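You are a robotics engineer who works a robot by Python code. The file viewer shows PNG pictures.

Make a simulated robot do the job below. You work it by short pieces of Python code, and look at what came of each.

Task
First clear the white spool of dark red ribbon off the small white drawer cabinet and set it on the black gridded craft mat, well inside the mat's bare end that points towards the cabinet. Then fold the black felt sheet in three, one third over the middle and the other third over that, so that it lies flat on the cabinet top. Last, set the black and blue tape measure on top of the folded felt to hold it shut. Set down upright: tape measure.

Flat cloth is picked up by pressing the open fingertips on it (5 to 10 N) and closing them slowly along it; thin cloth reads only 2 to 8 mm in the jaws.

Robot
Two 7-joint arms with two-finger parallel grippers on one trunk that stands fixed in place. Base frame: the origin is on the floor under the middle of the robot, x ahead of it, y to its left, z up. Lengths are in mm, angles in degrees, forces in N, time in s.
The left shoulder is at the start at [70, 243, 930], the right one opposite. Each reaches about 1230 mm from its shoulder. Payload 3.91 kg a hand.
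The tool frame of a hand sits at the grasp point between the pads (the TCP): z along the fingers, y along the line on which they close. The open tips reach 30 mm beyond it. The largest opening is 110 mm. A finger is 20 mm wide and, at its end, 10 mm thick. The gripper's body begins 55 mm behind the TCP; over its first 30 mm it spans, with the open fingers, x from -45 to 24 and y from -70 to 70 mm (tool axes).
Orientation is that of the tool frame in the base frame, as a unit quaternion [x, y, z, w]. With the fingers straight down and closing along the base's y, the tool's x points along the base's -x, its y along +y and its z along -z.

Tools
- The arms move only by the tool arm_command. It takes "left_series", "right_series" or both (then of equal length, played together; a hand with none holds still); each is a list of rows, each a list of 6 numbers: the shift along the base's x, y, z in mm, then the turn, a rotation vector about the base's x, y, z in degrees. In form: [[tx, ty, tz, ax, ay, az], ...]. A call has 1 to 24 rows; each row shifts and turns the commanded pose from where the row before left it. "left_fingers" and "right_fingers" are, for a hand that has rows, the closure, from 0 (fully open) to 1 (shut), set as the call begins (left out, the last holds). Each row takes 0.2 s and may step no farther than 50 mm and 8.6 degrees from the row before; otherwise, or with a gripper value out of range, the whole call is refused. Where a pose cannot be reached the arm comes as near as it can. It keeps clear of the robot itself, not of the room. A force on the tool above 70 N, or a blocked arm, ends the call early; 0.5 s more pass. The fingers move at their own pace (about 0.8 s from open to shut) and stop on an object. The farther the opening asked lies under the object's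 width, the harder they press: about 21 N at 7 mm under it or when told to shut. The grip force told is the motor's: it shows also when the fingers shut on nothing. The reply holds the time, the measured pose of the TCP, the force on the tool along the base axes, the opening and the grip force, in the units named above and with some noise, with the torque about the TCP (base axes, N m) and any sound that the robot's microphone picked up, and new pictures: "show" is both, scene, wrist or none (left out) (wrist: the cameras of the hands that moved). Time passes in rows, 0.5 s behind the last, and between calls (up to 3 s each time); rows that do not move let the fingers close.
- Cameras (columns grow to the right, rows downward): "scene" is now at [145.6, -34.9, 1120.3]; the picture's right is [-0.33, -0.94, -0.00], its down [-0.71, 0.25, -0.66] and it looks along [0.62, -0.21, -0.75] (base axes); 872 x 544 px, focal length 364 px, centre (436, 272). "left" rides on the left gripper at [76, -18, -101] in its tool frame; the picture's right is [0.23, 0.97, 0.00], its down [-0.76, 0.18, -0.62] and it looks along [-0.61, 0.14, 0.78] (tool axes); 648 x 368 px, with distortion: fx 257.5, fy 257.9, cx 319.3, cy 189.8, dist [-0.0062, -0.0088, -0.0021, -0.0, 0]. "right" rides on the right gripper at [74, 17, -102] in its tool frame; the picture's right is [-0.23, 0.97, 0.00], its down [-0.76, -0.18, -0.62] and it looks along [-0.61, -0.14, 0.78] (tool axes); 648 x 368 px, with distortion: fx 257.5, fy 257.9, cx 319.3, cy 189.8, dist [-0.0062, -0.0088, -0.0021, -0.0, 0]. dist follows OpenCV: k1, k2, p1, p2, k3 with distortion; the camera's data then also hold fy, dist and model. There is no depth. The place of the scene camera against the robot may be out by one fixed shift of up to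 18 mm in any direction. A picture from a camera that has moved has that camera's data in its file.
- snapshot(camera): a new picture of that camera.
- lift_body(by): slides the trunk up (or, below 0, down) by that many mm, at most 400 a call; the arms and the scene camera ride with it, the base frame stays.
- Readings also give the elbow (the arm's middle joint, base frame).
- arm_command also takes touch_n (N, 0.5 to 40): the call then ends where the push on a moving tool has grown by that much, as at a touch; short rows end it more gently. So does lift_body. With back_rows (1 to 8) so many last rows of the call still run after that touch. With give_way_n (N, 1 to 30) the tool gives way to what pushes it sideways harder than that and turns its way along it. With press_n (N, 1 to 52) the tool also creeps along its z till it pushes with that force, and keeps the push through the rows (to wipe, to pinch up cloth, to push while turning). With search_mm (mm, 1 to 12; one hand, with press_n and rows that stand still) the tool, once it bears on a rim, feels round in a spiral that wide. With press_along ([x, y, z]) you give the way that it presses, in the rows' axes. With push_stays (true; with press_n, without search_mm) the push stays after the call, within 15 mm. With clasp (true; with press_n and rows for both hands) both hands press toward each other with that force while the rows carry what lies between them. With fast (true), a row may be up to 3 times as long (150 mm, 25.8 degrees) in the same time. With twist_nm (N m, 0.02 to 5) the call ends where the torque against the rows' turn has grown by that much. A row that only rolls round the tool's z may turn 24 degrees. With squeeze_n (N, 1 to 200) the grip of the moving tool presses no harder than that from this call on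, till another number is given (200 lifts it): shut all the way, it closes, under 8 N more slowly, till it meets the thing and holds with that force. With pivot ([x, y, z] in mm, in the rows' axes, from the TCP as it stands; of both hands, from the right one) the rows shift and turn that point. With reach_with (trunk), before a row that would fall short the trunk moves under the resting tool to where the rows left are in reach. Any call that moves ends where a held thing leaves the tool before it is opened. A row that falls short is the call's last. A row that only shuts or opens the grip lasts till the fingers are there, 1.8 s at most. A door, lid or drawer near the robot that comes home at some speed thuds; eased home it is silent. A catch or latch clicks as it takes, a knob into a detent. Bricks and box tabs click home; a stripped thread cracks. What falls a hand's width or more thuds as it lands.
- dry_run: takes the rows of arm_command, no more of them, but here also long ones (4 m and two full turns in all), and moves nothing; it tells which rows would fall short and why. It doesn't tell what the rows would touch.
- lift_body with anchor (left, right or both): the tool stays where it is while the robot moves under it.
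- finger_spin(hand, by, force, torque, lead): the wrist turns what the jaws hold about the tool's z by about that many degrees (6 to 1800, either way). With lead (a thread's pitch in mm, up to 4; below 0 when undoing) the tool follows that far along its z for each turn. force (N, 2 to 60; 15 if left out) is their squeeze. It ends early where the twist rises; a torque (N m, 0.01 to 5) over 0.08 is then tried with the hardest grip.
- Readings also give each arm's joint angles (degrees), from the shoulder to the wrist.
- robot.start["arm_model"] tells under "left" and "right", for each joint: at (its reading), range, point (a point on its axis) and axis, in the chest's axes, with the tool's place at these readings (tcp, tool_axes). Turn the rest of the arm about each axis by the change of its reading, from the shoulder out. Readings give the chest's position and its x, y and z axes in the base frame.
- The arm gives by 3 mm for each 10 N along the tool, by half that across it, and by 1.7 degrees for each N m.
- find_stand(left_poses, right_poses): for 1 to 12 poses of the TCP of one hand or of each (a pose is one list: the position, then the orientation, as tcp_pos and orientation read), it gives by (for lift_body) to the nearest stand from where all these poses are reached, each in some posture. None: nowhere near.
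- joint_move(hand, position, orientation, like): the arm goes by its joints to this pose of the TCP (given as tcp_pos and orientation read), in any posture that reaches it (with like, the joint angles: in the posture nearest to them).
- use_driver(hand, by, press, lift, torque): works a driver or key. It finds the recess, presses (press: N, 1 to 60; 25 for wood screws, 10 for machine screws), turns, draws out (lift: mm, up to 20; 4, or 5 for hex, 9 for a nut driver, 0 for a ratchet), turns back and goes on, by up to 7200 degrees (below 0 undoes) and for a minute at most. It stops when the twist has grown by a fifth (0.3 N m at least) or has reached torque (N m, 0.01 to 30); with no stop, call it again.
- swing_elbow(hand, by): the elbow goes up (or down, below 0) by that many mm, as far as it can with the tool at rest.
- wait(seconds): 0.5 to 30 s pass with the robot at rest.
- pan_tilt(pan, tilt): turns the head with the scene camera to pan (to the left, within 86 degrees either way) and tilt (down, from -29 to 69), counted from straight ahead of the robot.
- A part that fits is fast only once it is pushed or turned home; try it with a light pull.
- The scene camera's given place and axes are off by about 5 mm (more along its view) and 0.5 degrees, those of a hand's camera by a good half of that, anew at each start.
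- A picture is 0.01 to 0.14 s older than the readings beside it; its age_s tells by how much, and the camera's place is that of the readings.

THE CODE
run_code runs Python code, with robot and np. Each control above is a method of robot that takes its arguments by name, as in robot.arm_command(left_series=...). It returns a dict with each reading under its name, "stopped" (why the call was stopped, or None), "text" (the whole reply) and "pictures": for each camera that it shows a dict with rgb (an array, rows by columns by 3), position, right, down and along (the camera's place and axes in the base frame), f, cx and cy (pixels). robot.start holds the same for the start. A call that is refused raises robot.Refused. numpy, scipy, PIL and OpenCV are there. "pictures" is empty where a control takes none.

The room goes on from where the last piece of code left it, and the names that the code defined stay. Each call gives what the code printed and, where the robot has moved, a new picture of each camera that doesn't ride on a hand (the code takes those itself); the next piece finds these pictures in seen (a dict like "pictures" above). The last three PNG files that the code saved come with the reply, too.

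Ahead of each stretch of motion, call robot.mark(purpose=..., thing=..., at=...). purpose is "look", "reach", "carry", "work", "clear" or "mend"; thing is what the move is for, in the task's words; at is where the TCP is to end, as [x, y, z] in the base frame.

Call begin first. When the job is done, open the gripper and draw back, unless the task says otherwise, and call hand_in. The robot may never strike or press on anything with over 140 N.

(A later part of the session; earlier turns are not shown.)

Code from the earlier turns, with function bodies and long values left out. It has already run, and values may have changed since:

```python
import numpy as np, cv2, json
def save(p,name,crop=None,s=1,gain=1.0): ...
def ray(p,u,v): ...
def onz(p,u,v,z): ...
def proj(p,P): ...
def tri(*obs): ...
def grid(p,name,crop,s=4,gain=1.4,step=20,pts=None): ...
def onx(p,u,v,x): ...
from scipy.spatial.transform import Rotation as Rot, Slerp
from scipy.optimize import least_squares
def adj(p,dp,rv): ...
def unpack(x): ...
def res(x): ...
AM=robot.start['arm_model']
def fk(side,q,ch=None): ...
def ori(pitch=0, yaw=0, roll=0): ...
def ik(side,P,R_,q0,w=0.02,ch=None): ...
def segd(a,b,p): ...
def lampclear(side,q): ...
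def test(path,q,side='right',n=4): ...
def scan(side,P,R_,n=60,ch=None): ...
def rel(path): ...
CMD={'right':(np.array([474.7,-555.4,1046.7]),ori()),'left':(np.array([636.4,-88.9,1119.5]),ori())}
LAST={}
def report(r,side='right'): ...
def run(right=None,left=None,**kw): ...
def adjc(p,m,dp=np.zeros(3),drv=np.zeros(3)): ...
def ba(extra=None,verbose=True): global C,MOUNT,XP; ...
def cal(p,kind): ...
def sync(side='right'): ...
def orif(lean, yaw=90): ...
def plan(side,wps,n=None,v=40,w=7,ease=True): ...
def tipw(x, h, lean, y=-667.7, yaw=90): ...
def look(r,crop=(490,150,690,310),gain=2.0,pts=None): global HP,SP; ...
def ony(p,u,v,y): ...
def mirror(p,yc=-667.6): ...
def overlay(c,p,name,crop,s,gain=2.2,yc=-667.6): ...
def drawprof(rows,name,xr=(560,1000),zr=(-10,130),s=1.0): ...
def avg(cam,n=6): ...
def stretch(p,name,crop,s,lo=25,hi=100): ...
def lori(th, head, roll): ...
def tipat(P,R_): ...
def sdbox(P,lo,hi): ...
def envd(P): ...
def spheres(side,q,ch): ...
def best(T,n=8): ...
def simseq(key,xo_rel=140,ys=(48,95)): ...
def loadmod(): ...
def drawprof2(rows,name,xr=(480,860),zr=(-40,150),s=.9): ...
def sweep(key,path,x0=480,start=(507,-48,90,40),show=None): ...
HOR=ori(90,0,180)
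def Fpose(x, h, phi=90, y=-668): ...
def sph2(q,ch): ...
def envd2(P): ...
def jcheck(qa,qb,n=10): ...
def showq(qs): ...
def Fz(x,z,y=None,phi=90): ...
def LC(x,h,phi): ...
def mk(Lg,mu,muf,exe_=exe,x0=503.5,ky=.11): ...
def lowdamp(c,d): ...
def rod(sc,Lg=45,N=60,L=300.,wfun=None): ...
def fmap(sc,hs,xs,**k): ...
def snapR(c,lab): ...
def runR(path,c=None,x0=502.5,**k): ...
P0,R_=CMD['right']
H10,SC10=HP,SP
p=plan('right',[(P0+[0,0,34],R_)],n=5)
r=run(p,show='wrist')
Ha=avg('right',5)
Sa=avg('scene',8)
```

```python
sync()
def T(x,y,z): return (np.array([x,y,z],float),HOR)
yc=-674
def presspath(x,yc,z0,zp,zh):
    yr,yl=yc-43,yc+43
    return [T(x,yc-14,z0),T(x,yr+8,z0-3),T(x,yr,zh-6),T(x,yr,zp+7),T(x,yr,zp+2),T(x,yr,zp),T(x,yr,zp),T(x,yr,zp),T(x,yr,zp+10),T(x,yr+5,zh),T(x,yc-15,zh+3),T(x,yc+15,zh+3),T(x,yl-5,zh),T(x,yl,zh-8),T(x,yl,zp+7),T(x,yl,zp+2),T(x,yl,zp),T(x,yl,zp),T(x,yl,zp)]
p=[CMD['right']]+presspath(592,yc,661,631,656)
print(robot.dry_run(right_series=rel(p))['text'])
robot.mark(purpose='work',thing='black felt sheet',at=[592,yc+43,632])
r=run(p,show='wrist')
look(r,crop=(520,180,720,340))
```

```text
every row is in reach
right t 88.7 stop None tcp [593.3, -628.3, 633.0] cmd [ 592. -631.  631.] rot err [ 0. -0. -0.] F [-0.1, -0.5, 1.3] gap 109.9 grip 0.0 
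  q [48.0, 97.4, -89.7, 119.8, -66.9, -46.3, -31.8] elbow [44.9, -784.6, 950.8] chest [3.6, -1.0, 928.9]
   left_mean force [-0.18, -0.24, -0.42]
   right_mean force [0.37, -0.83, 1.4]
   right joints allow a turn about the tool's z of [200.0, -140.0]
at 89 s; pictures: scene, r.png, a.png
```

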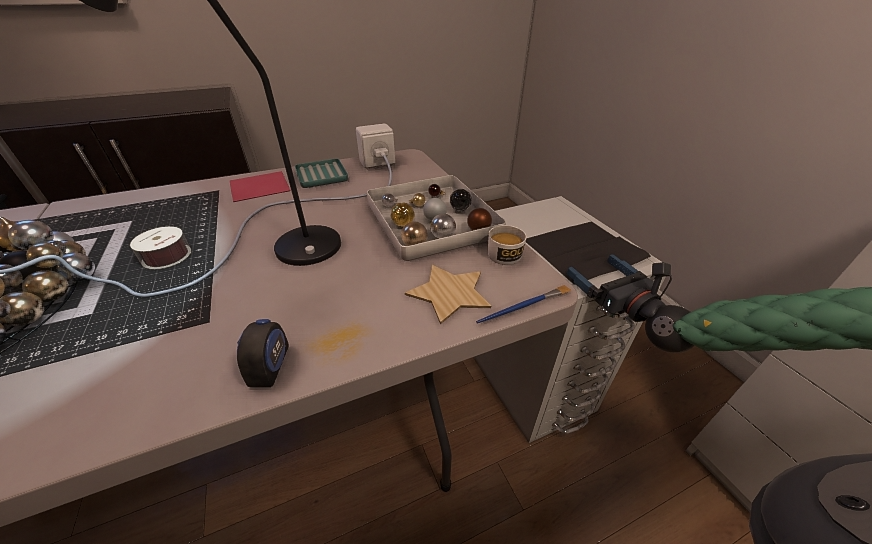

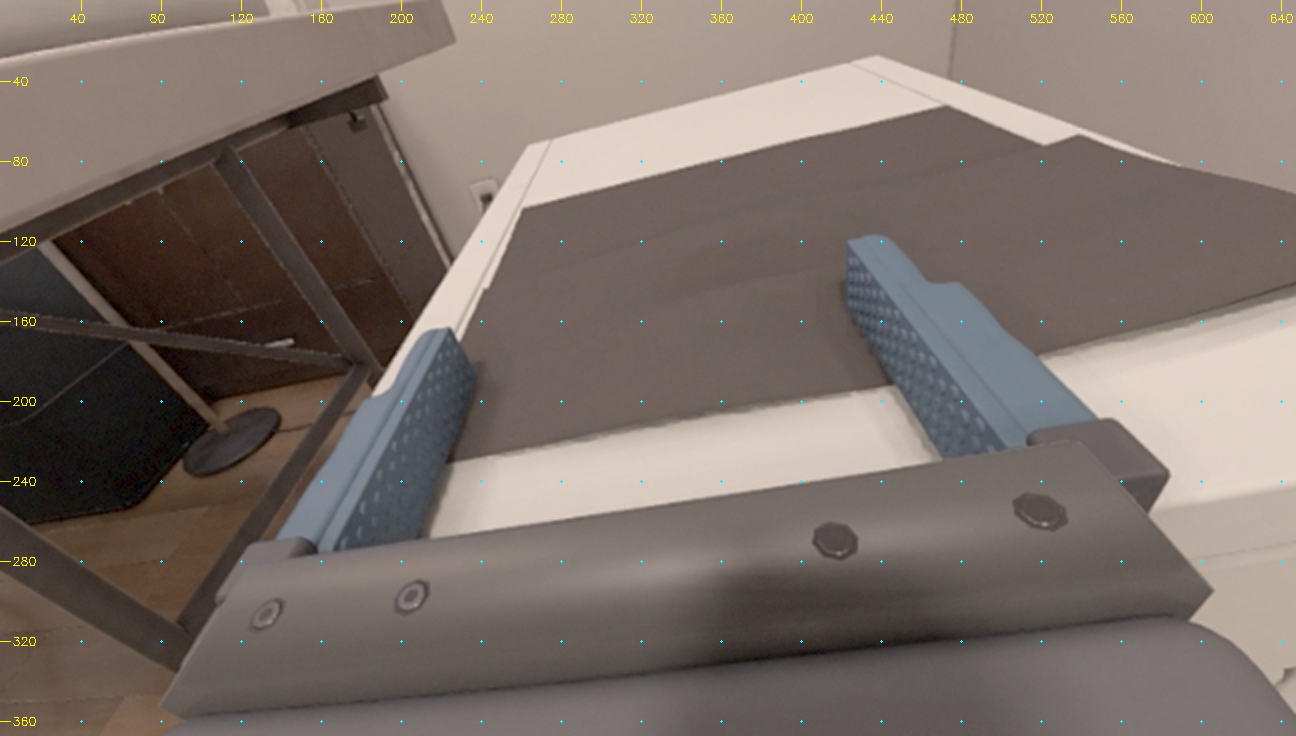

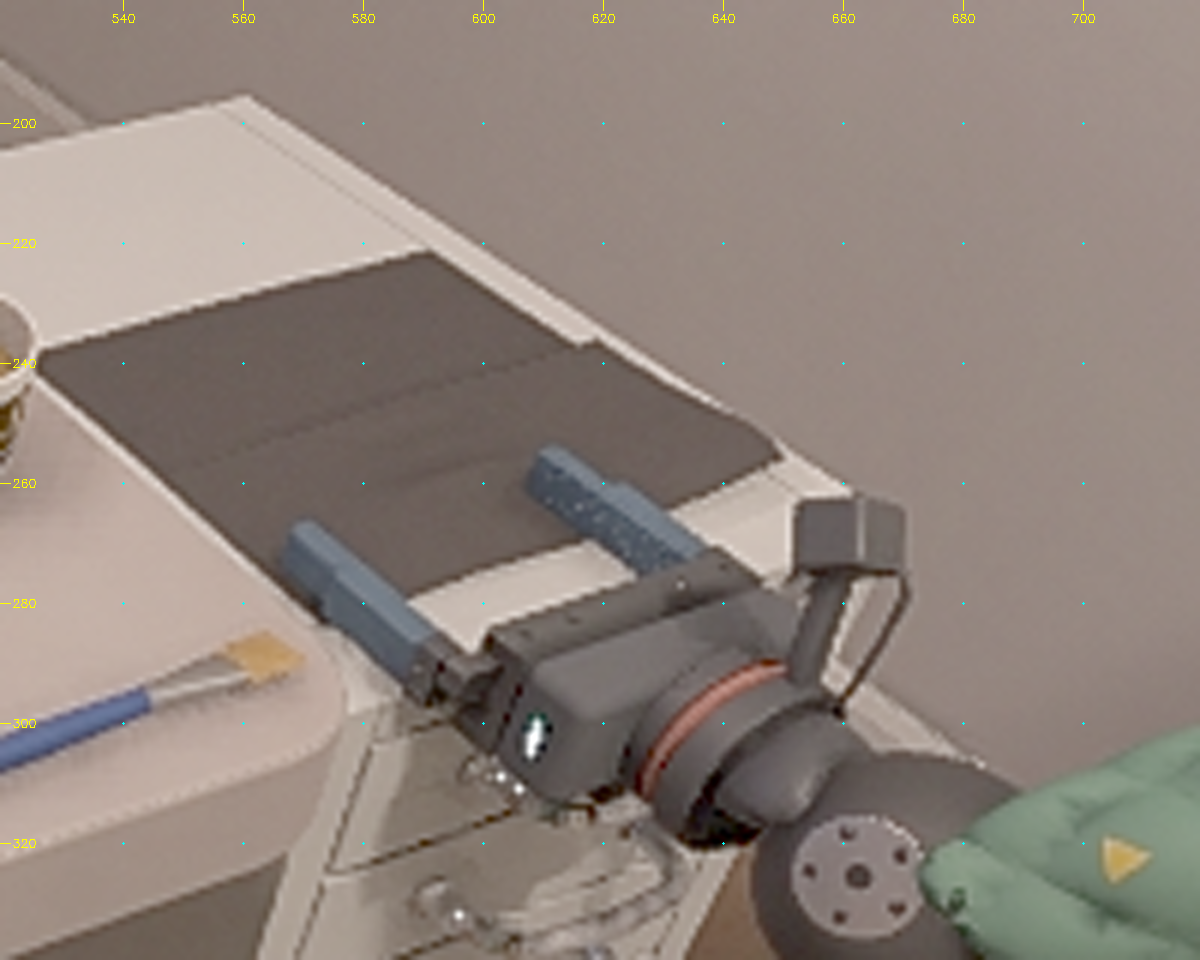

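```python
sync(); CHn=np.array(r['chest position'])
V=lambda yaw: ori(0,yaw)
q0=np.array(r['right_joint angles'])
q1,e=ik('right',np.array([598,-640,680.]),HOR,q0,ch=CHn)
qv,e=ik('right',np.array([708,-674,690.]),V(180),np.array([62,80,-70,95,-85,85,15.]),ch=CHn); print(q1.round(),qv.round(),e,fk('right',qv,CHn)[2][3].round())
for u in np.linspace(0,1,9):
    t,A,_=fk('right',q1*(1-u)+qv*u,CHn); print(u,t.round(),A[:,2].round(2),A[:,1].round(2))
def jpath(qa,qb,Pa,Pb,n=6):
    # orientations of the joint path, positions on a straight line
    return [(np.array(Pa)*(1-u)+np.array(Pb)*u,Rot.from_matrix(fk('right',qa*(1-u)+qb*u,CHn)[1])) for u in np.linspace(0,1,n+1)[1:-1]]
wp=[T(596,-634,668)]+jpath(q1,qv,(598,-640,690),(708,-674,700))+[(np.array([708,-674,690.]),V(180))]
for end in (0,360):
    rot=[(np.array([708,-674,652.]),V(180))]+[(np.array([708-123*max(0,(u-.5)*2),-674,652.]),V(180+(end-180)*u)) for u in np.linspace(0,1,5)[1:]]
    back=[(np.array([580,-672,700.]),V(end)),(np.array([545,-672,720.]),ori(0,(180+end)/2)),(np.array([510,-672,720.]),ori(10,0,180)),(np.array([480,-672,690.]),ori(50,0,180)),Fz(480,600),Fz(543,597),Fz(594,680,phi=62),Fz(628,645)]
    print(end,robot.dry_run(right_series=rel([CMD['right']]+wp+rot+back))['text'])
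```

```text
[ 50. 100. -87. 120. -65. -41. -32.] [ 68.  77. -68.  92. -95.  90.  14.] 0.0017668794748853182 [ 215. -759.  884.]
0.0 [ 598. -640.  680.] [ 1. -0.  0.] [ 0. -1.  0.]
0.125 [ 637. -617.  664.] [ 0.97  0.16 -0.15] [ 0.16 -0.99 -0.04]
0.25 [ 666. -601.  649.] [ 0.91  0.28 -0.32] [ 0.27 -0.96 -0.09]
0.375 [ 688. -594.  638.] [ 0.8   0.34 -0.49] [ 0.32 -0.94 -0.13]
0.5 [ 703. -598.  631.] [ 0.67  0.35 -0.65] [ 0.33 -0.93 -0.16]
0.625 [ 712. -610.  631.] [ 0.52  0.3  -0.8 ] [ 0.29 -0.94 -0.17]
0.75 [ 715. -629.  641.] [ 0.36  0.22 -0.91] [ 0.22 -0.97 -0.15]
0.875 [ 714. -651.  660.] [ 0.19  0.11 -0.98] [ 0.12 -0.99 -0.09]
1.0 [ 708. -674.  690.] [ 0.  0. -1.] [ 0. -1. -0.]
0 right hand would fall short: row 12, 13, 14 (row 12: joint 6, 7 at its end (1 is at the shoulder); short by 20.0 mm and 15.0 degrees; another posture of the arm reaches the last pose; with reach_with the robot looks for a place from which the rows are in reach)
360 right hand would fall short: row 18 (row 18: joint 3 at its end (1 is at the shoulder); short by 18.0 mm and 0.0 degrees; another posture of the arm reaches the last pose; with reach_with the robot looks for a place from which the rows are in reach)
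at 89 s; pictures: scene
```

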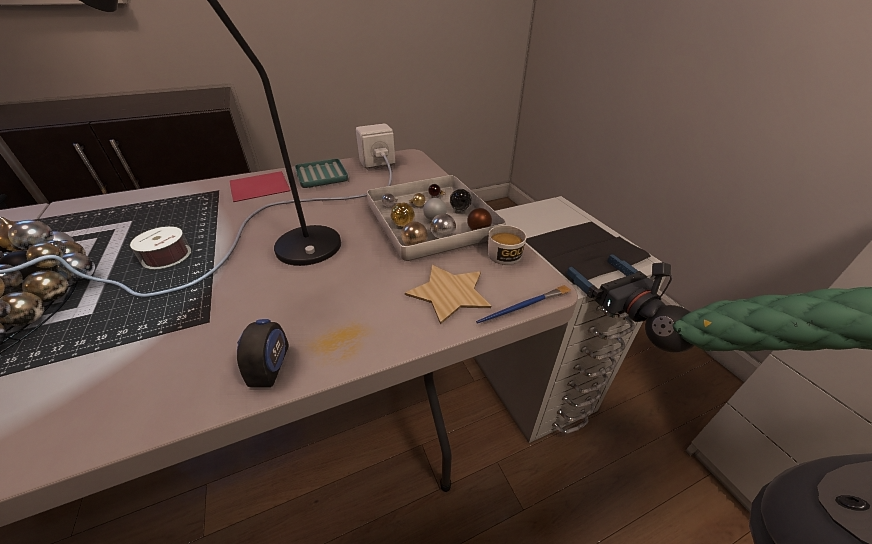

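```python
import inspect
HP=avg('right',4); SP=avg('scene',6)
grid(HP,'r.png',(0,0,648,368),2,step=40,gain=1.8)
grid(SP,'a.png',(490,150,690,310),6,gain=2.0)
save(SP,'s.png',s=1.5,gain=1.3)
print(CHn, LAST['r']['chest position'])
```

```text
[  3.6  -1.  928.9] [3.6, -1.0, 928.9]
at 89 s; pictures: r.png, a.png, s.png
```

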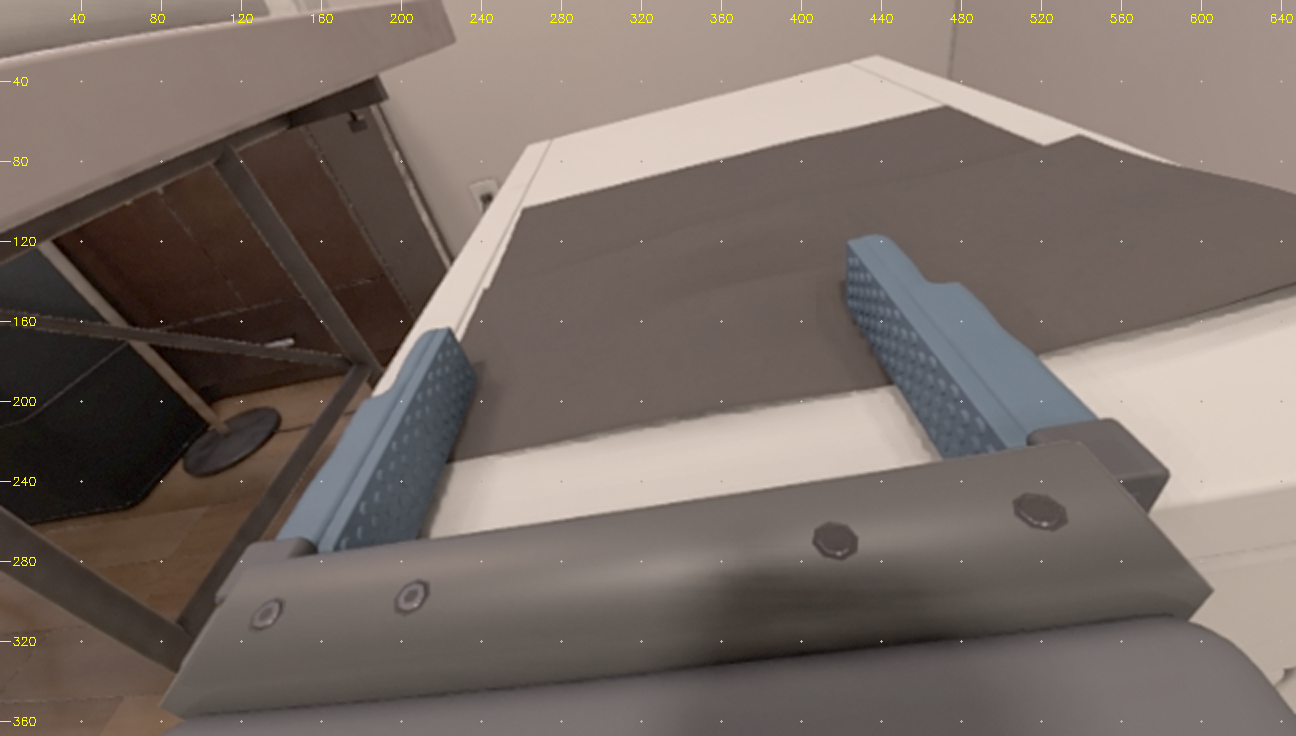

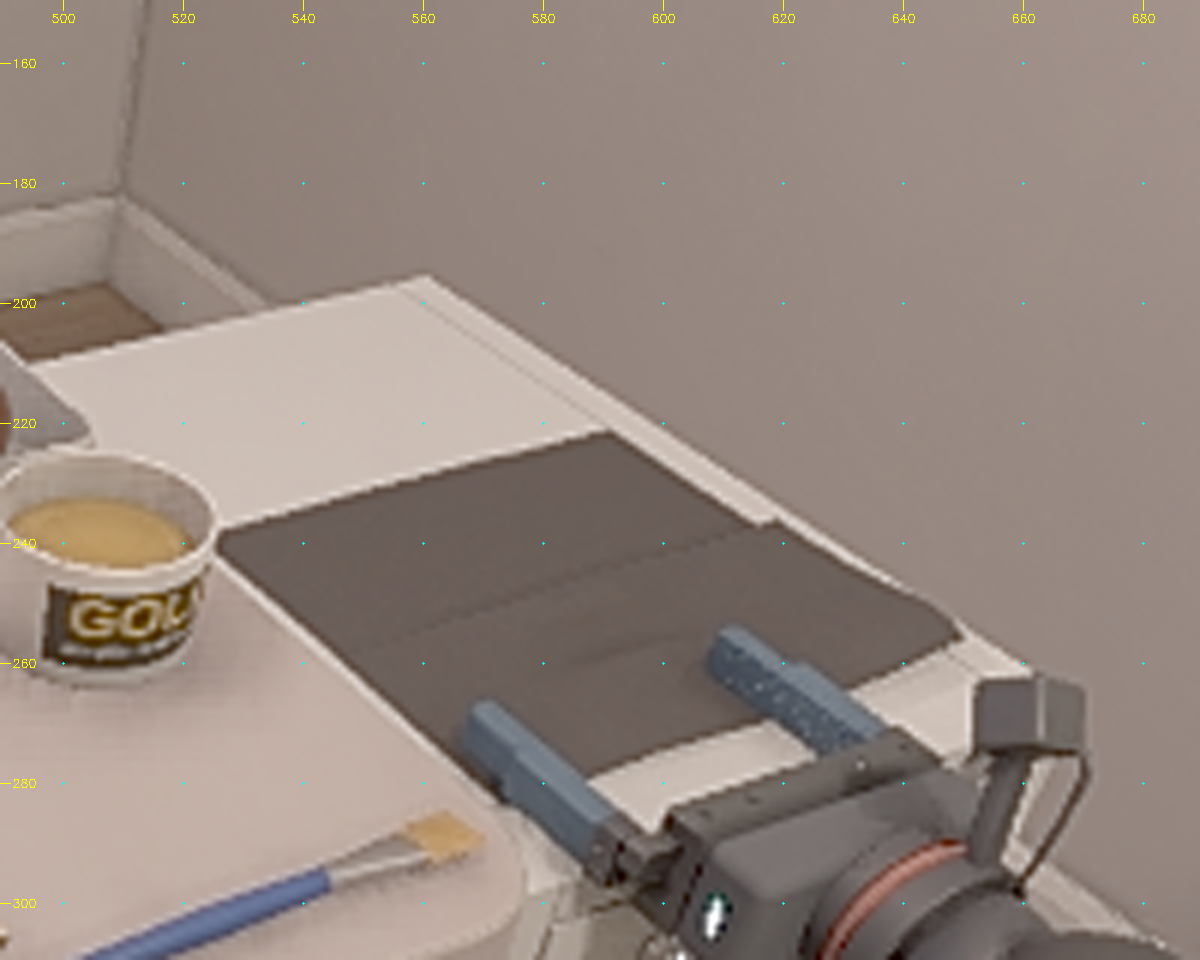

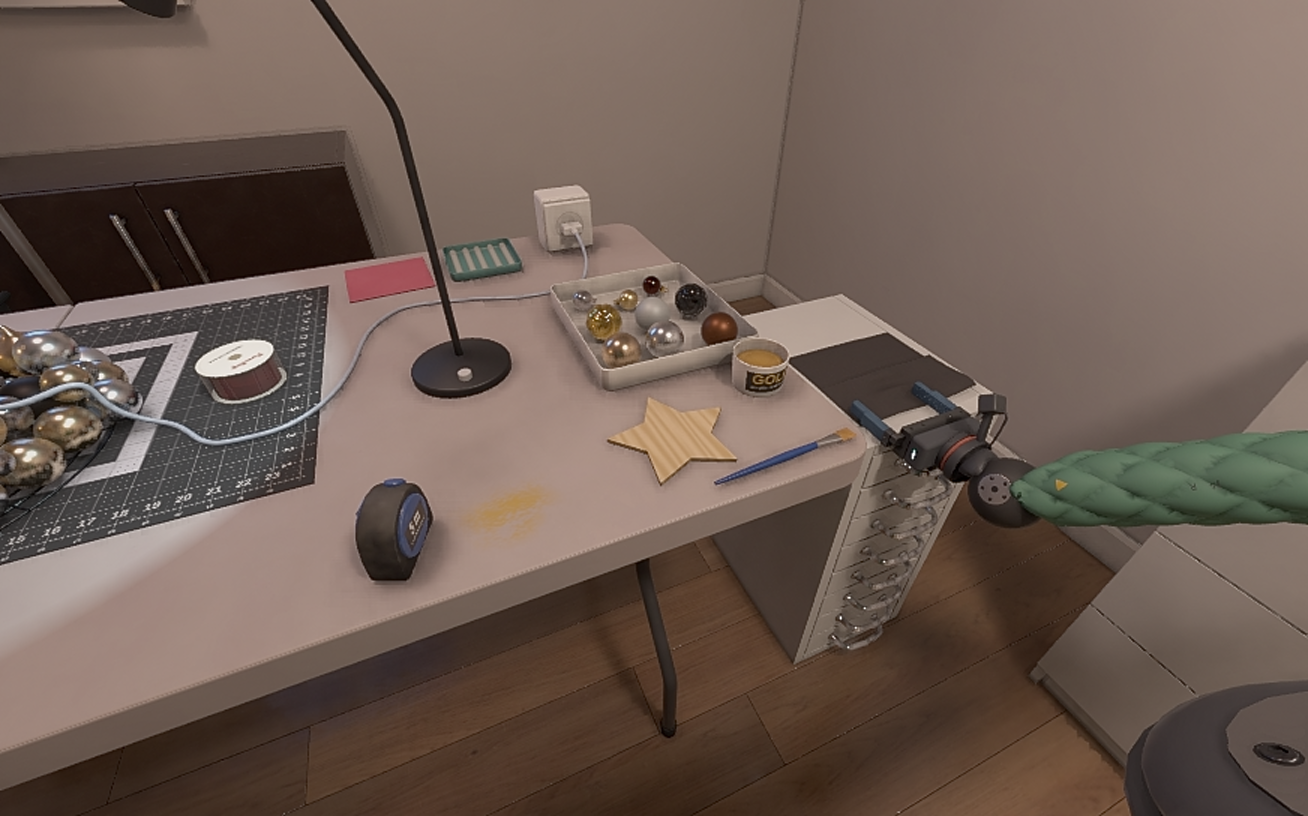

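```python
print(AM['right']['range'])
def dry(wps,side='right'):
    path=[CMD[side]]+[(np.array(p,float),r) for p,r in wps]
    r=robot.dry_run(**{side+'_series':rel(path)}); print(len(path)-1,r['text']); return r
jp=jpath(q1,qv,(598,-640,690),(708,-674,700),n=4)
up=[T(596,-634,668)]+jp+[((708,-674,690),V(180))]
back=[(p,r) for (p,r) in jpath(qv,q1,(585,-670,700),(470,-670,690),n=4)]
tail=[Fz(465,640),Fz(480,598),Fz(543,596.5),Fz(546,641),Fz(594,680,phi=62),Fz(628,650)]
A=up+[((708,-674,652),V(180)),((700,-672,652),V(270)),((690,-670,652),V(359.9)),((585,-670,652),V(359.9)),((585,-670,690),V(359.9)),((585,-670,690),V(270)),((585,-670,690),V(180))]+back+tail
r=dry(A)
B=up+[((708,-674,690),V(270)),((708,-674,690),V(359.9)),((708,-674,652),V(359.9)),((700,-672,652),V(270)),((690,-670,652),V(180)),((585,-670,652),V(180)),((585,-670,690),V(180))]+back+tail
r=dry(B)
print(r.keys())
```

```text
[[-66.0, 170.0], [-23.0, 147.0], [-147.0, 147.0], [2.0, 144.0], [-164.0, 164.0], [-115.0, 115.0], [-172.0, 172.0]]
21 every row is in reach
21 every row is in reach
dict_keys(['stopped', 'text', 'every row is in reach', 'pictures'])
at 89 s; pictures: scene
```

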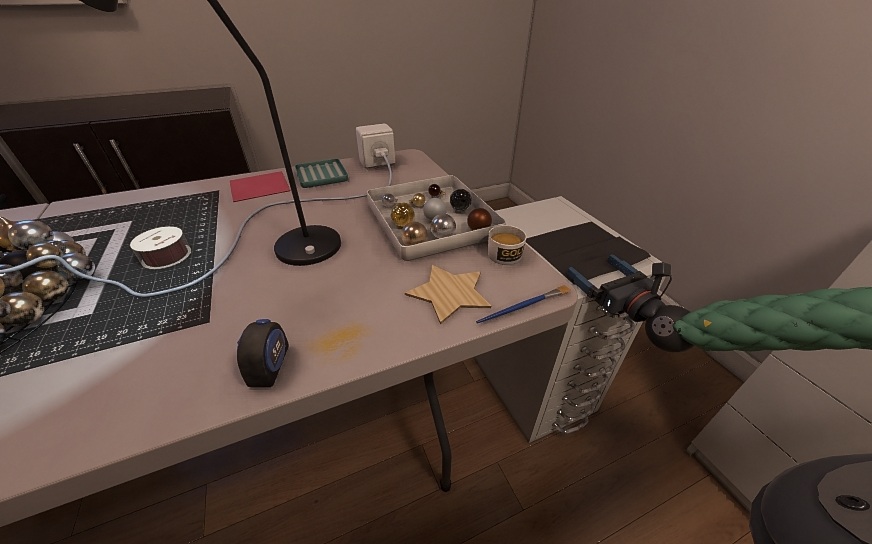

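```python
for n,u,v,z in [('farL',262,104.5,620),('farR',473.5,52.5,620),('flapL',241,145.5,623),('flapR',540,67,623),('creaseL',225,231,621),('creaseM',440,194,621),('creaseR',647,141.5,621),('stepR',522,72.5,620)]:
    print(n,onz(HP,u,v,z).round(1))
for n,u,v,z in [('farR',490+609/6-.5,150+430/6-.5,620),('flapR',490+778/6-.5,150+520/6-.5,623),('creaseR',490+964/6-.5,150+634/6-.5,621),('creaseL',490+592/6-.5,150+778/6-.5,621)]:
    print('S',n,onz(SP,u,v,z).round(1))
print(tri((HP,540,67),(SP,490+778/6-.5,150+520/6-.5)), tri((HP,473.5,52.5),(SP,490+609/6-.5,150+430/6-.5)))
qa,e=ik('right',np.array([596,-634,680.]),HOR,np.array(LAST['r']['right_joint angles'],float),ch=CHn); print(qa.round(),e)
qb0=qv.copy(); qb0[6]=-160
qb,e=ik('right',np.array([708,-674,695.]),V(355),qb0,ch=CHn); print(qb.round(),e)
jcheck(qa,qb)
```

```text
farL [ 769.  -564.9  620. ]
farR [ 774.5 -783.6  620. ]
flapL [ 673.4 -566.   623. ]
flapR [ 696.2 -795.1  623. ]
creaseL [ 583.5 -578.9  621. ]
creaseM [ 583.8 -683.7  621. ]
creaseR [ 593.7 -777.8  621. ]
stepR [ 700.5 -785.7  620. ]
S farR [ 792.1 -789.9  620. ]
S flapR [ 698.9 -799.4  623. ]
S creaseR [ 605.9 -807.2  621. ]
S creaseL [ 592.9 -601.7  621. ]
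(array([ 698.1, -797.4,  623. ]), [1.1, 1.1]) (array([ 798.1, -796. ,  614. ]), [1.5, 1.5])
[ 50. 100. -87. 121. -64. -42. -33.] 0.0014940150304641718
[  68.   77.  -68.   92.  -95.   90. -161.] 0.00016164896150748384
0.0 [ 596. -634.  680.] [ 1. -0.  0.] clear [125.  21. 171. 153.  62. 136.]
0.1 [ 628. -615.  668.] [ 0.98  0.14 -0.12] clear [115.  -2. 163. 137.  49. 134.]
0.2 [ 654. -600.  656.] [ 0.94  0.25 -0.25] clear [121. -12. 172. 132.  41. 133.]
0.3 [ 675. -591.  646.] [ 0.87  0.32 -0.38] clear [111. -34. 155. 139.  44. 133.]
0.4 [ 690. -589.  638.] [ 0.78  0.36 -0.52] clear [ 97. -49. 136. 125.  58. 134.]
0.5 [ 702. -593.  633.] [ 0.67  0.36 -0.65] clear [ 93. -56. 129. 121.  78. 135.]
0.6 [ 710. -603.  633.] [ 0.56  0.32 -0.77] clear [ 99. -52. 134. 127. 100. 138.]
0.7 [ 714. -618.  639.] [ 0.43  0.26 -0.87] clear [114. -40. 147. 142. 121. 141.]
0.8 [ 716. -636.  651.] [ 0.29  0.18 -0.94] clear [135. -18. 168. 164. 138. 145.]
0.9 [ 713. -655.  669.] [ 0.15  0.09 -0.98] clear [150.  10. 184. 189. 154. 150.]
1.0 [ 708. -674.  695.] [ 0.  0. -1.] clear [165.  43. 194. 213. 173. 156.]
at 89 s; pictures: none, as the robot has not moved
```

```python
def trace(path,q,step=1,pr=True):
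    out=[];mn=1e9
    for i,(P,R_) in enumerate(path):
        q,e=ik('right',np.array(P,float),R_,q,ch=CHn)
        t,A,PP,RR=sph2(q,CHn); d=(envd2(PP)-RR).min(1); mn=min(mn,d.min())
        if pr and i%step==0: print(i,np.round(P),q.round(),round(e,1),'clear',d.round(),'elb',fk('right',q,CHn)[2][3].round())
    return q,mn
def jo(qa,qb,u,u7):
    q=qa*(1-u)+qb*u; q[6]=qa[6]*(1-u7)+qb[6]*u7
    return Rot.from_matrix(fk('right',q,CHn)[1])
wps=[T(594,-630,660),((600,-634,690),jo(qa,qb,.08,.03)),((622,-642,715),jo(qa,qb,.28,.2)),((652,-652,728),jo(qa,qb,.5,.42)),((682,-663,728),jo(qa,qb,.72,.66)),((702,-671,718),jo(qa,qb,.9,.87)),((708,-674,705),V(355))]
path=plan('right',wps,n=24,v=30,w=8)
rows=np.array(rel(path)); print(np.linalg.norm(rows[:,:3],axis=1).round(),np.linalg.norm(rows[:,3:],axis=1).round(1))
qe,mn=trace(path,np.array(LAST['r']['right_joint angles'],float),2)
print(robot.dry_run(right_series=rel(path))['text'])
```

```text
[11. 23. 24. 11.  9.  7.  7.  7.  7.  7.  7.  7.  7.  7.  7.  6.  6.  6.
  6.  6.  6.  6.  5.  3.] [0.  2.2 8.6 8.6 8.6 8.6 8.6 8.6 8.6 8.6 8.6 8.6 8.6 8.6 8.6 8.6 8.6 8.6
 8.6 8.6 8.6 8.6 6.4 3. ]
0 [ 593. -628.  633.] [ 48.  97. -90. 119. -67. -46. -31.] 0.0 clear [131.   1. 187. 147.  15. 134.] elb [  46. -781.  949.]
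2 [ 595. -631.  668.] [ 49. 100. -87. 121. -66. -41. -32.] 0.0 clear [124.  14. 173. 149.  51. 136.] elb [  27. -779.  966.]
4 [ 605. -636.  700.] [ 50. 103. -82. 119. -76. -24. -32.] 0.0 clear [127.  40. 172. 155.  84. 140.] elb [   6. -775.  988.]
6 [ 616. -640.  711.] [ 47. 103. -75. 117. -98. -12. -22.] 0.0 clear [137.  48. 182. 164.  97. 141.] elb [   7. -774.  999.]
8 [ 627. -644.  718.] [  17.  108.  -48.  114. -126.  -12.   -2.] 0.0 clear [151.  44. 196. 178. 111. 152.] elb [  50. -763. 1069.]
10 [ 639. -648.  725.] [  -3.  116.  -33.  111. -138.  -17.    2.] 0.0 clear [170.  43. 213. 197. 112. 178.] elb [ 107. -737. 1143.]
12 [ 652. -652.  728.] [ -13.  123.  -28.  109. -145.  -19.    0.] 0.0 clear [178.  42. 202. 190. 114. 213.] elb [ 163. -701. 1197.]
14 [ 664. -656.  728.] [ -21.  131.  -25.  105. -152.  -24.   -3.] 0.0 clear [175.  42. 197. 187. 120. 236.] elb [ 219. -661. 1235.]
16 [ 676. -661.  728.] [ -26.  137.  -24.  103. -159.  -27.   -7.] 0.0 clear [174.  47. 194. 186. 131. 269.] elb [ 269. -619. 1260.]
18 [ 688. -665.  727.] [ -32.  144.  -24.  100. -164.  -30.  -13.] 0.0 clear [170.  54. 197. 190. 146. 309.] elb [ 319. -574. 1274.]
20 [ 698. -669.  721.] [ -36.  147.  -24.   97. -164.  -33.  -25.] 14.1 clear [167.  51. 198. 205. 158. 333.] elb [ 355. -547. 1271.]
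22 [ 705. -673.  712.] [ -38.  147.  -24.   94. -164.  -35.  -39.] 38.7 clear [169.  40. 202. 221. 166. 335.] elb [ 370. -547. 1258.]
24 [ 708. -674.  705.] [ -40.  147.  -24.   93. -164.  -36.  -47.] 51.8 clear [171.  32. 206. 220. 169. 336.] elb [ 378. -547. 1250.]
right hand would fall short: row 20, 21, 22, 23 (row 20: joint 2, 5 at its end (1 is at the shoulder); short by 5.0 mm and 9.0 degrees; another posture of the arm reaches the last pose; with reach_with the robot looks for a place from which the rows are in reach)
at 89 s; pictures: scene
```

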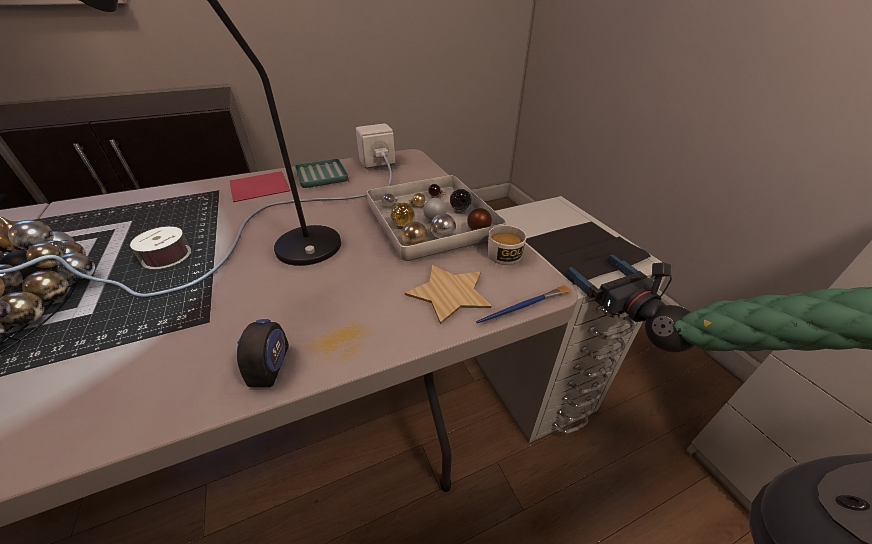

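```python
def jwp(qa,qb,Ps,us,u7s):
    out=[]
    for P,u,u7 in zip(Ps,us,u7s):
        q=qa*(1-u)+qb*u; q[6]=qa[6]*(1-u7)+qb[6]*u7
        f=lambda x: np.r_[fk('right',np.r_[x,q[4:]],CHn)[0]-np.array(P),(x-q[:4])*.05]
        x=least_squares(f,q[:4]).x
        out.append((np.array(P,float),Rot.from_matrix(fk('right',np.r_[x,q[4:]],CHn)[1])))
    return out
qa,e=ik('right',np.array([595,-632,672.]),HOR,np.array(LAST['r']['right_joint angles'],float),ch=CHn)
qb,e=ik('right',np.array([708,-674,705.]),V(355),qb,ch=CHn)
us=np.array([.1,.2,.3,.4,.5,.62,.75,.88])
Ps=[(595+113*min(1,u*1.15),-632-42*u,z) for u,z in zip(us,[686,697,705,711,715,717,716,711])]
u7=[.02,.06,.12,.2,.32,.48,.66,.84]
wps=[T(595,-632,672)]+jwp(qa,qb,Ps,us,u7)+[((708,-674,705),V(355))]
path=plan('right',wps,v=25,w=8.0)
rows=np.array(rel(path)); print(len(rows),np.linalg.norm(rows[:,:3],axis=1).round(),np.linalg.norm(rows[:,3:],axis=1).round(1))
qe,mn=trace(path,np.array(LAST['r']['right_joint angles'],float),2)
path=plan('right',wps,n=24,v=25,w=8.0)
rows=np.array(rel(path)); print(len(rows),np.linalg.norm(rows[:,:3],axis=1).round(),np.linalg.norm(rows[:,3:],axis=1).round(1))
print(robot.dry_run(right_series=rel(path))['text'])
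```

```text
27 [ 9. 19. 19. 14. 11.  9.  8.  8.  7.  6.  5.  5.  5.  5.  5.  5.  5.  5.
  5.  5.  6.  5.  3.  2.  2.  2.  1.] [0.  0.  4.1 7.9 7.9 7.9 7.9 7.9 7.9 7.9 7.9 7.9 7.9 7.9 7.9 7.9 7.9 7.9
 7.9 7.9 7.9 7.9 7.9 7.9 7.9 5.9 2.8]
0 [ 593. -628.  633.] [ 48.  97. -90. 119. -67. -46. -31.] 0.0 clear [131.   1. 187. 147.  15. 134.] elb [  46. -781.  949.]
2 [ 594. -630.  660.] [ 49.  99. -88. 120. -65. -44. -32.] 0.0 clear [124.   9. 176. 150.  42. 135.] elb [  33. -780.  961.]
4 [ 609. -636.  687.] [ 50. 101. -83. 119. -68. -29. -35.] 0.0 clear [127.  27. 172. 155.  72. 138.] elb [  16. -777.  977.]
6 [ 624. -641.  699.] [ 50. 102. -78. 117. -72. -14. -40.] 0.0 clear [135.  39. 178. 163.  88. 138.] elb [  14. -777.  984.]
8 [ 637. -646.  707.] [ 59. 101. -81. 115. -76.   1. -49.] 0.1 clear [147.  39. 190. 174. 101. 137.] elb [  12. -778.  968.]
10 [ 649. -649.  712.] [ 62. 100. -79. 113. -77.  13. -61.] 0.0 clear [162.  34. 205. 189. 113. 136.] elb [  23. -779.  961.]
12 [ 659. -653.  715.] [ 63.  98. -77. 111. -79.  23. -72.] 0.0 clear [171.  31. 194. 184. 113. 135.] elb [  37. -780.  954.]
14 [ 668. -656.  716.] [ 64.  96. -75. 109. -80.  33. -85.] 0.0 clear [164.  30. 185. 176. 115. 134.] elb [  54. -781.  946.]
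16 [ 677. -659.  717.] [ 65.  93. -73. 106. -83.  42. -96.] 0.0 clear [158.  31. 180. 172. 121. 133.] elb [  75. -782.  938.]
18 [ 686. -661.  717.] [  66.   91.  -72.  104.  -85.   52. -109.] 0.0 clear [158.  35. 181. 173. 130. 134.] elb [  99. -781.  928.]
20 [ 696. -664.  716.] [  67.   87.  -71.  101.  -87.   61. -122.] 0.0 clear [162.  41. 185. 179. 143. 137.] elb [ 127. -778.  918.]
22 [ 706. -668.  713.] [  69.   84.  -71.   98.  -89.   71. -135.] 0.0 clear [166.  46. 193. 189. 159. 141.] elb [ 159. -774.  907.]
24 [ 708. -671.  709.] [  70.   81.  -71.   95.  -91.   81. -148.] 0.0 clear [164.  51. 196. 202. 169. 147.] elb [ 186. -768.  900.]
26 [ 708. -673.  706.] [  72.   78.  -72.   93.  -93.   89. -159.] 0.0 clear [165.  53. 195. 214. 178. 154.] elb [ 210. -761.  895.]
24 [10. 21. 19. 14. 12. 10.  9.  8.  7.  6.  6.  6.  6.  5.  6.  6.  5.  6.
  7.  5.  3.  3.  2.  1.] [0.  0.  6.3 8.9 9.  9.  9.  9.  9.  9.  9.  9.  9.  9.  9.  9.  9.  9.
 9.  9.  8.9 9.  6.7 3.1]
every row is in reach
at 89 s; pictures: scene
```

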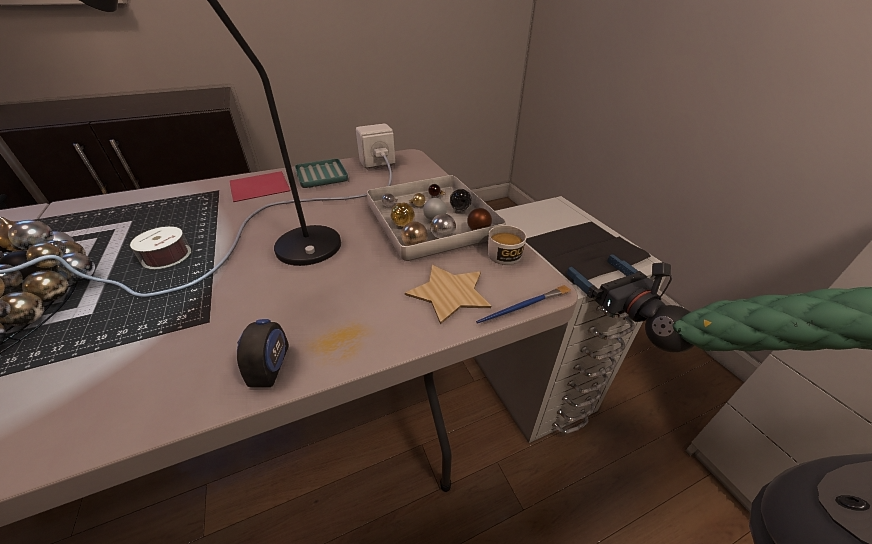

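```python
robot.mark(purpose='reach',thing='black felt sheet',at=[714,-674,652])
wps[-1]=((712,-674,705),V(357))
path=plan('right',wps,n=24,v=25,w=8.0)
r=run(path,fast=True,show='wrist')
HP=avg('right',4); SP=avg('scene',6)
grid(HP,'r.png',(0,0,648,368),2,step=40,gain=1.8)
grid(SP,'a.png',(490,150,690,310),6,gain=2.0)
```

```text
right t 94.1 stop None tcp [711.0, -674.7, 703.7] cmd [ 712. -674.  705.] rot err [0.  0.2 0.1] F [-0.5, -0.5, -0.6] gap 110.0 grip 0.1 
  q [72.6, 78.0, -72.8, 93.0, -93.7, 90.3, -162.6] elbow [214.5, -765.9, 898.6] chest [4.6, -1.0, 931.0]
   right joints allow a turn about the tool's z of [330.0, -10.0]
at 94 s; pictures: scene, r.png, a.png
```

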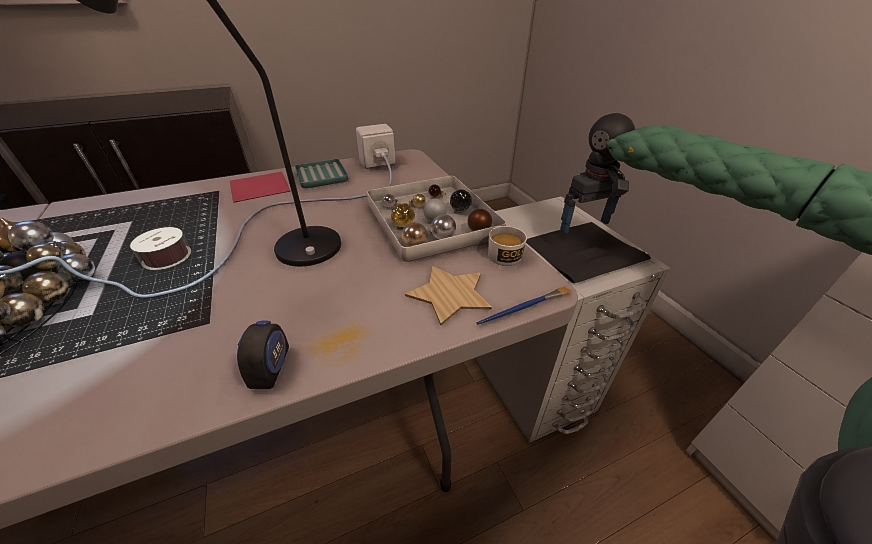

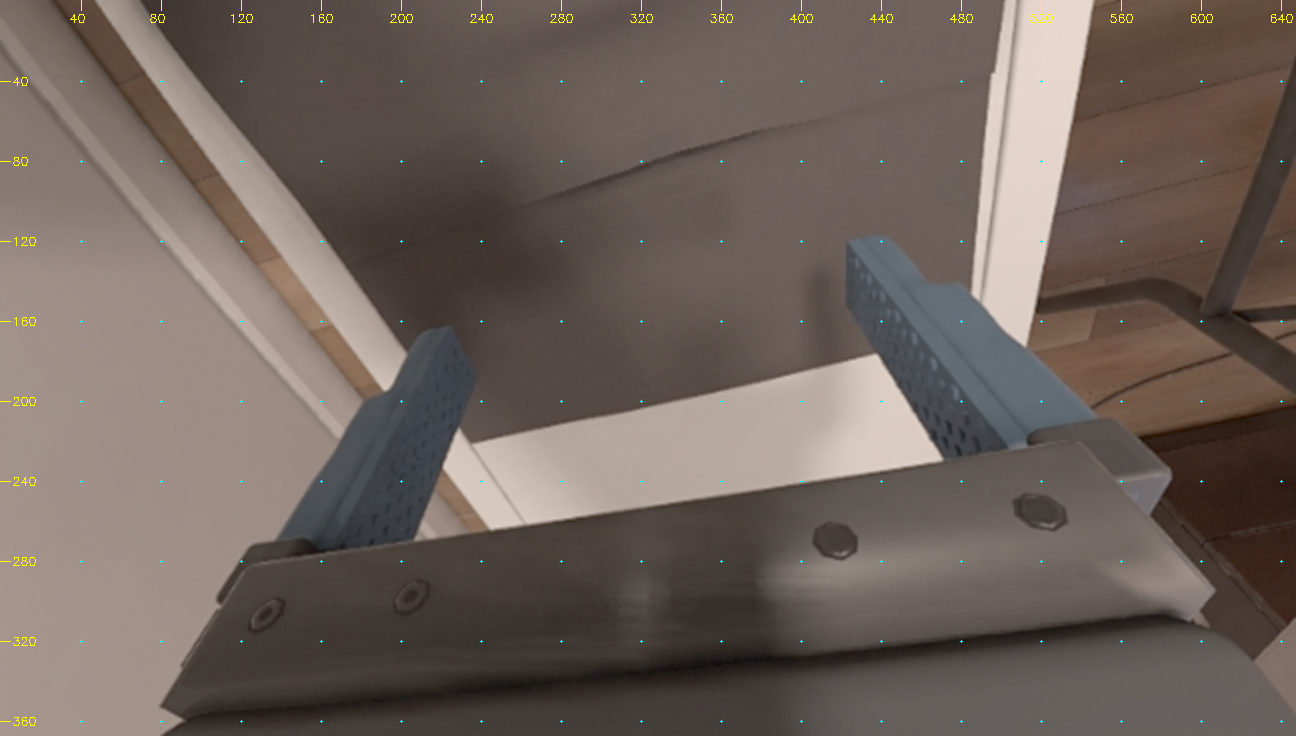

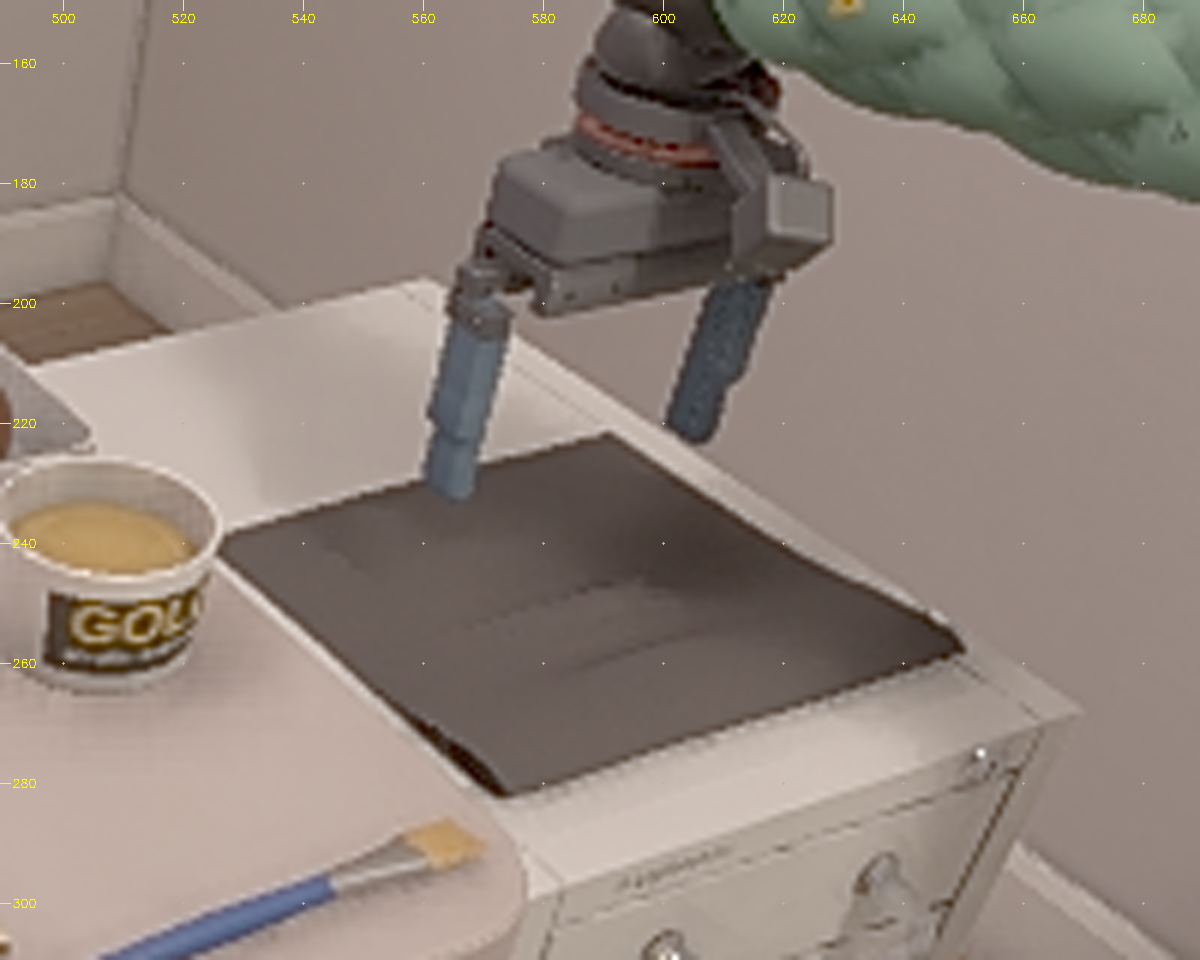

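```python
stretch(HP,'r.png',(0,0,648,260),2,lo=15,hi=80)
for n,u,v,z in [('far1',237,221,620),('far2',320,204,620),('far3',437,176.5,620),('flapL',495,38,623),('flap1',420,58,624),('flap2',340,77,626),('flap3',280,95.5,624),('flap4',180,130,623),('left1',486,145,620),('left2',494,50,620),('left3',499,20,623),('left4',501,2,626),('right1',68,2,626),('right2',120,70,624),('right3',170,128,622),('right4',201,171,620),('right5',233,217,620),('cabL1',546,2,617.5),('cabL2',513,170,617.5),('cabR1',47,2,617.5),('cabR2',185,194,617.5),('cabR3',243,263,617.5)]:
    print(n,onz(HP,u,v,z).round(1))
for n,u,v,z in [('farR',609,432,620),('farL',215,545,620),('creaseR',967,651,621),('creaseL',508,797,621),('cabFR',1085,713,617.5)]:
    print('S',n,onz(SP,490+u/6-.5,150+v/6-.5,z).round(1))
```

```text
far1 [ 793.3 -786.4  620. ]
far2 [ 794.4 -699.8  620. ]
far3 [ 792.  -592.5  620. ]
flapL [ 691.4 -558.3  623. ]
flap1 [ 690.1 -603.9  624. ]
flap2 [ 686.8 -655.5  626. ]
flap3 [ 687.7 -698.1  624. ]
flap4 [ 691.1 -780.8  623. ]
left1 [ 770.9 -554.3  620. ]
left2 [ 699.4 -556.6  620. ]
left3 [ 682.  -557.1  623. ]
left4 [ 672.3 -558.7  626. ]
right1 [ 603.3 -794.8  626. ]
right2 [ 642.8 -793.2  624. ]
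right3 [ 687.8 -787.8  622. ]
right4 [ 729.9 -788.1  620. ]
right5 [ 787.2 -787.6  620. ]
cabL1 [ 680.8 -527.5  617.5]
cabL2 [ 805.5 -527.2  617.5]
cabR1 [ 597.4 -814.1  617.5]
cabR2 [ 749.9 -818.6  617.5]
cabR3 [ 861.3 -814.2  617.5]
S farR [ 792.8 -789.8  620. ]
S farL [ 784.5 -564.4  620. ]
S creaseR [ 598.9 -800.3  621. ]
S creaseL [ 598.6 -566.4  621. ]
S cabFR [ 553.4 -814.3  617.5]
at 94 s; pictures: r.png
```

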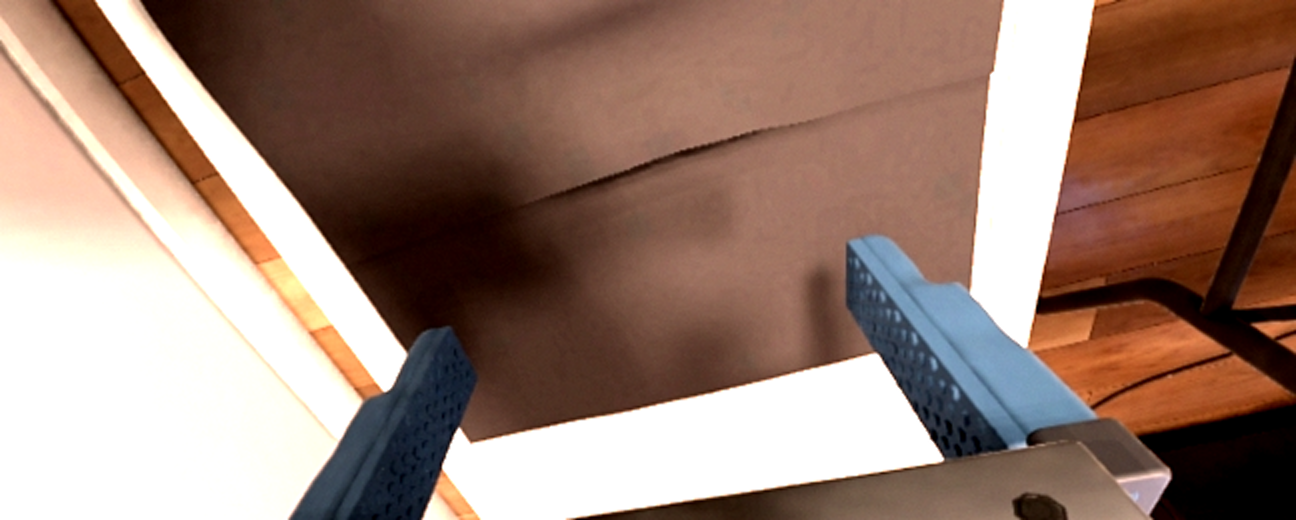

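```python
path=plan('right',[((712,-672,654),V(357))],v=16)
r=run(path)
P0=CMD['right'][0].copy()
r=run([(P0,V(357))]*6,press_n=6,show='wrist')
look(r)
```

```text
right t 95.6 stop None tcp [711.2, -674.1, 651.9] cmd [ 712. -672.  654.] rot err [-0.1  0.1  0. ] F [-0.6, 0.7, -0.2] gap 110.0 grip 0.1 
  q [73.4, 77.6, -78.6, 92.5, -93.9, 85.2, -162.2] elbow [217.5, -762.9, 888.7] chest [4.9, -0.6, 927.7]
   right joints allow a turn about the tool's z of [330.0, -10.0]
right t 96.7 stop None tcp [712.6, -672.7, 650.3] cmd [ 712.6 -672.7  650.3] rot err [0.  0.1 0. ] F [-1.6, 0.1, 6.2] gap 110.0 grip 0.0 
  q [73.2, 77.5, -78.6, 92.3, -93.8, 85.0, -162.4] elbow [216.8, -764.0, 887.5] chest [6.0, -0.5, 927.3]
   left_mean force [0.04, 0.2, 0.04]
   right_mean force [-0.6, 0.17, 4.74]
   right joints allow a turn about the tool's z of [330.0, -10.0]
at 97 s; pictures: scene, r.png, a.png
```

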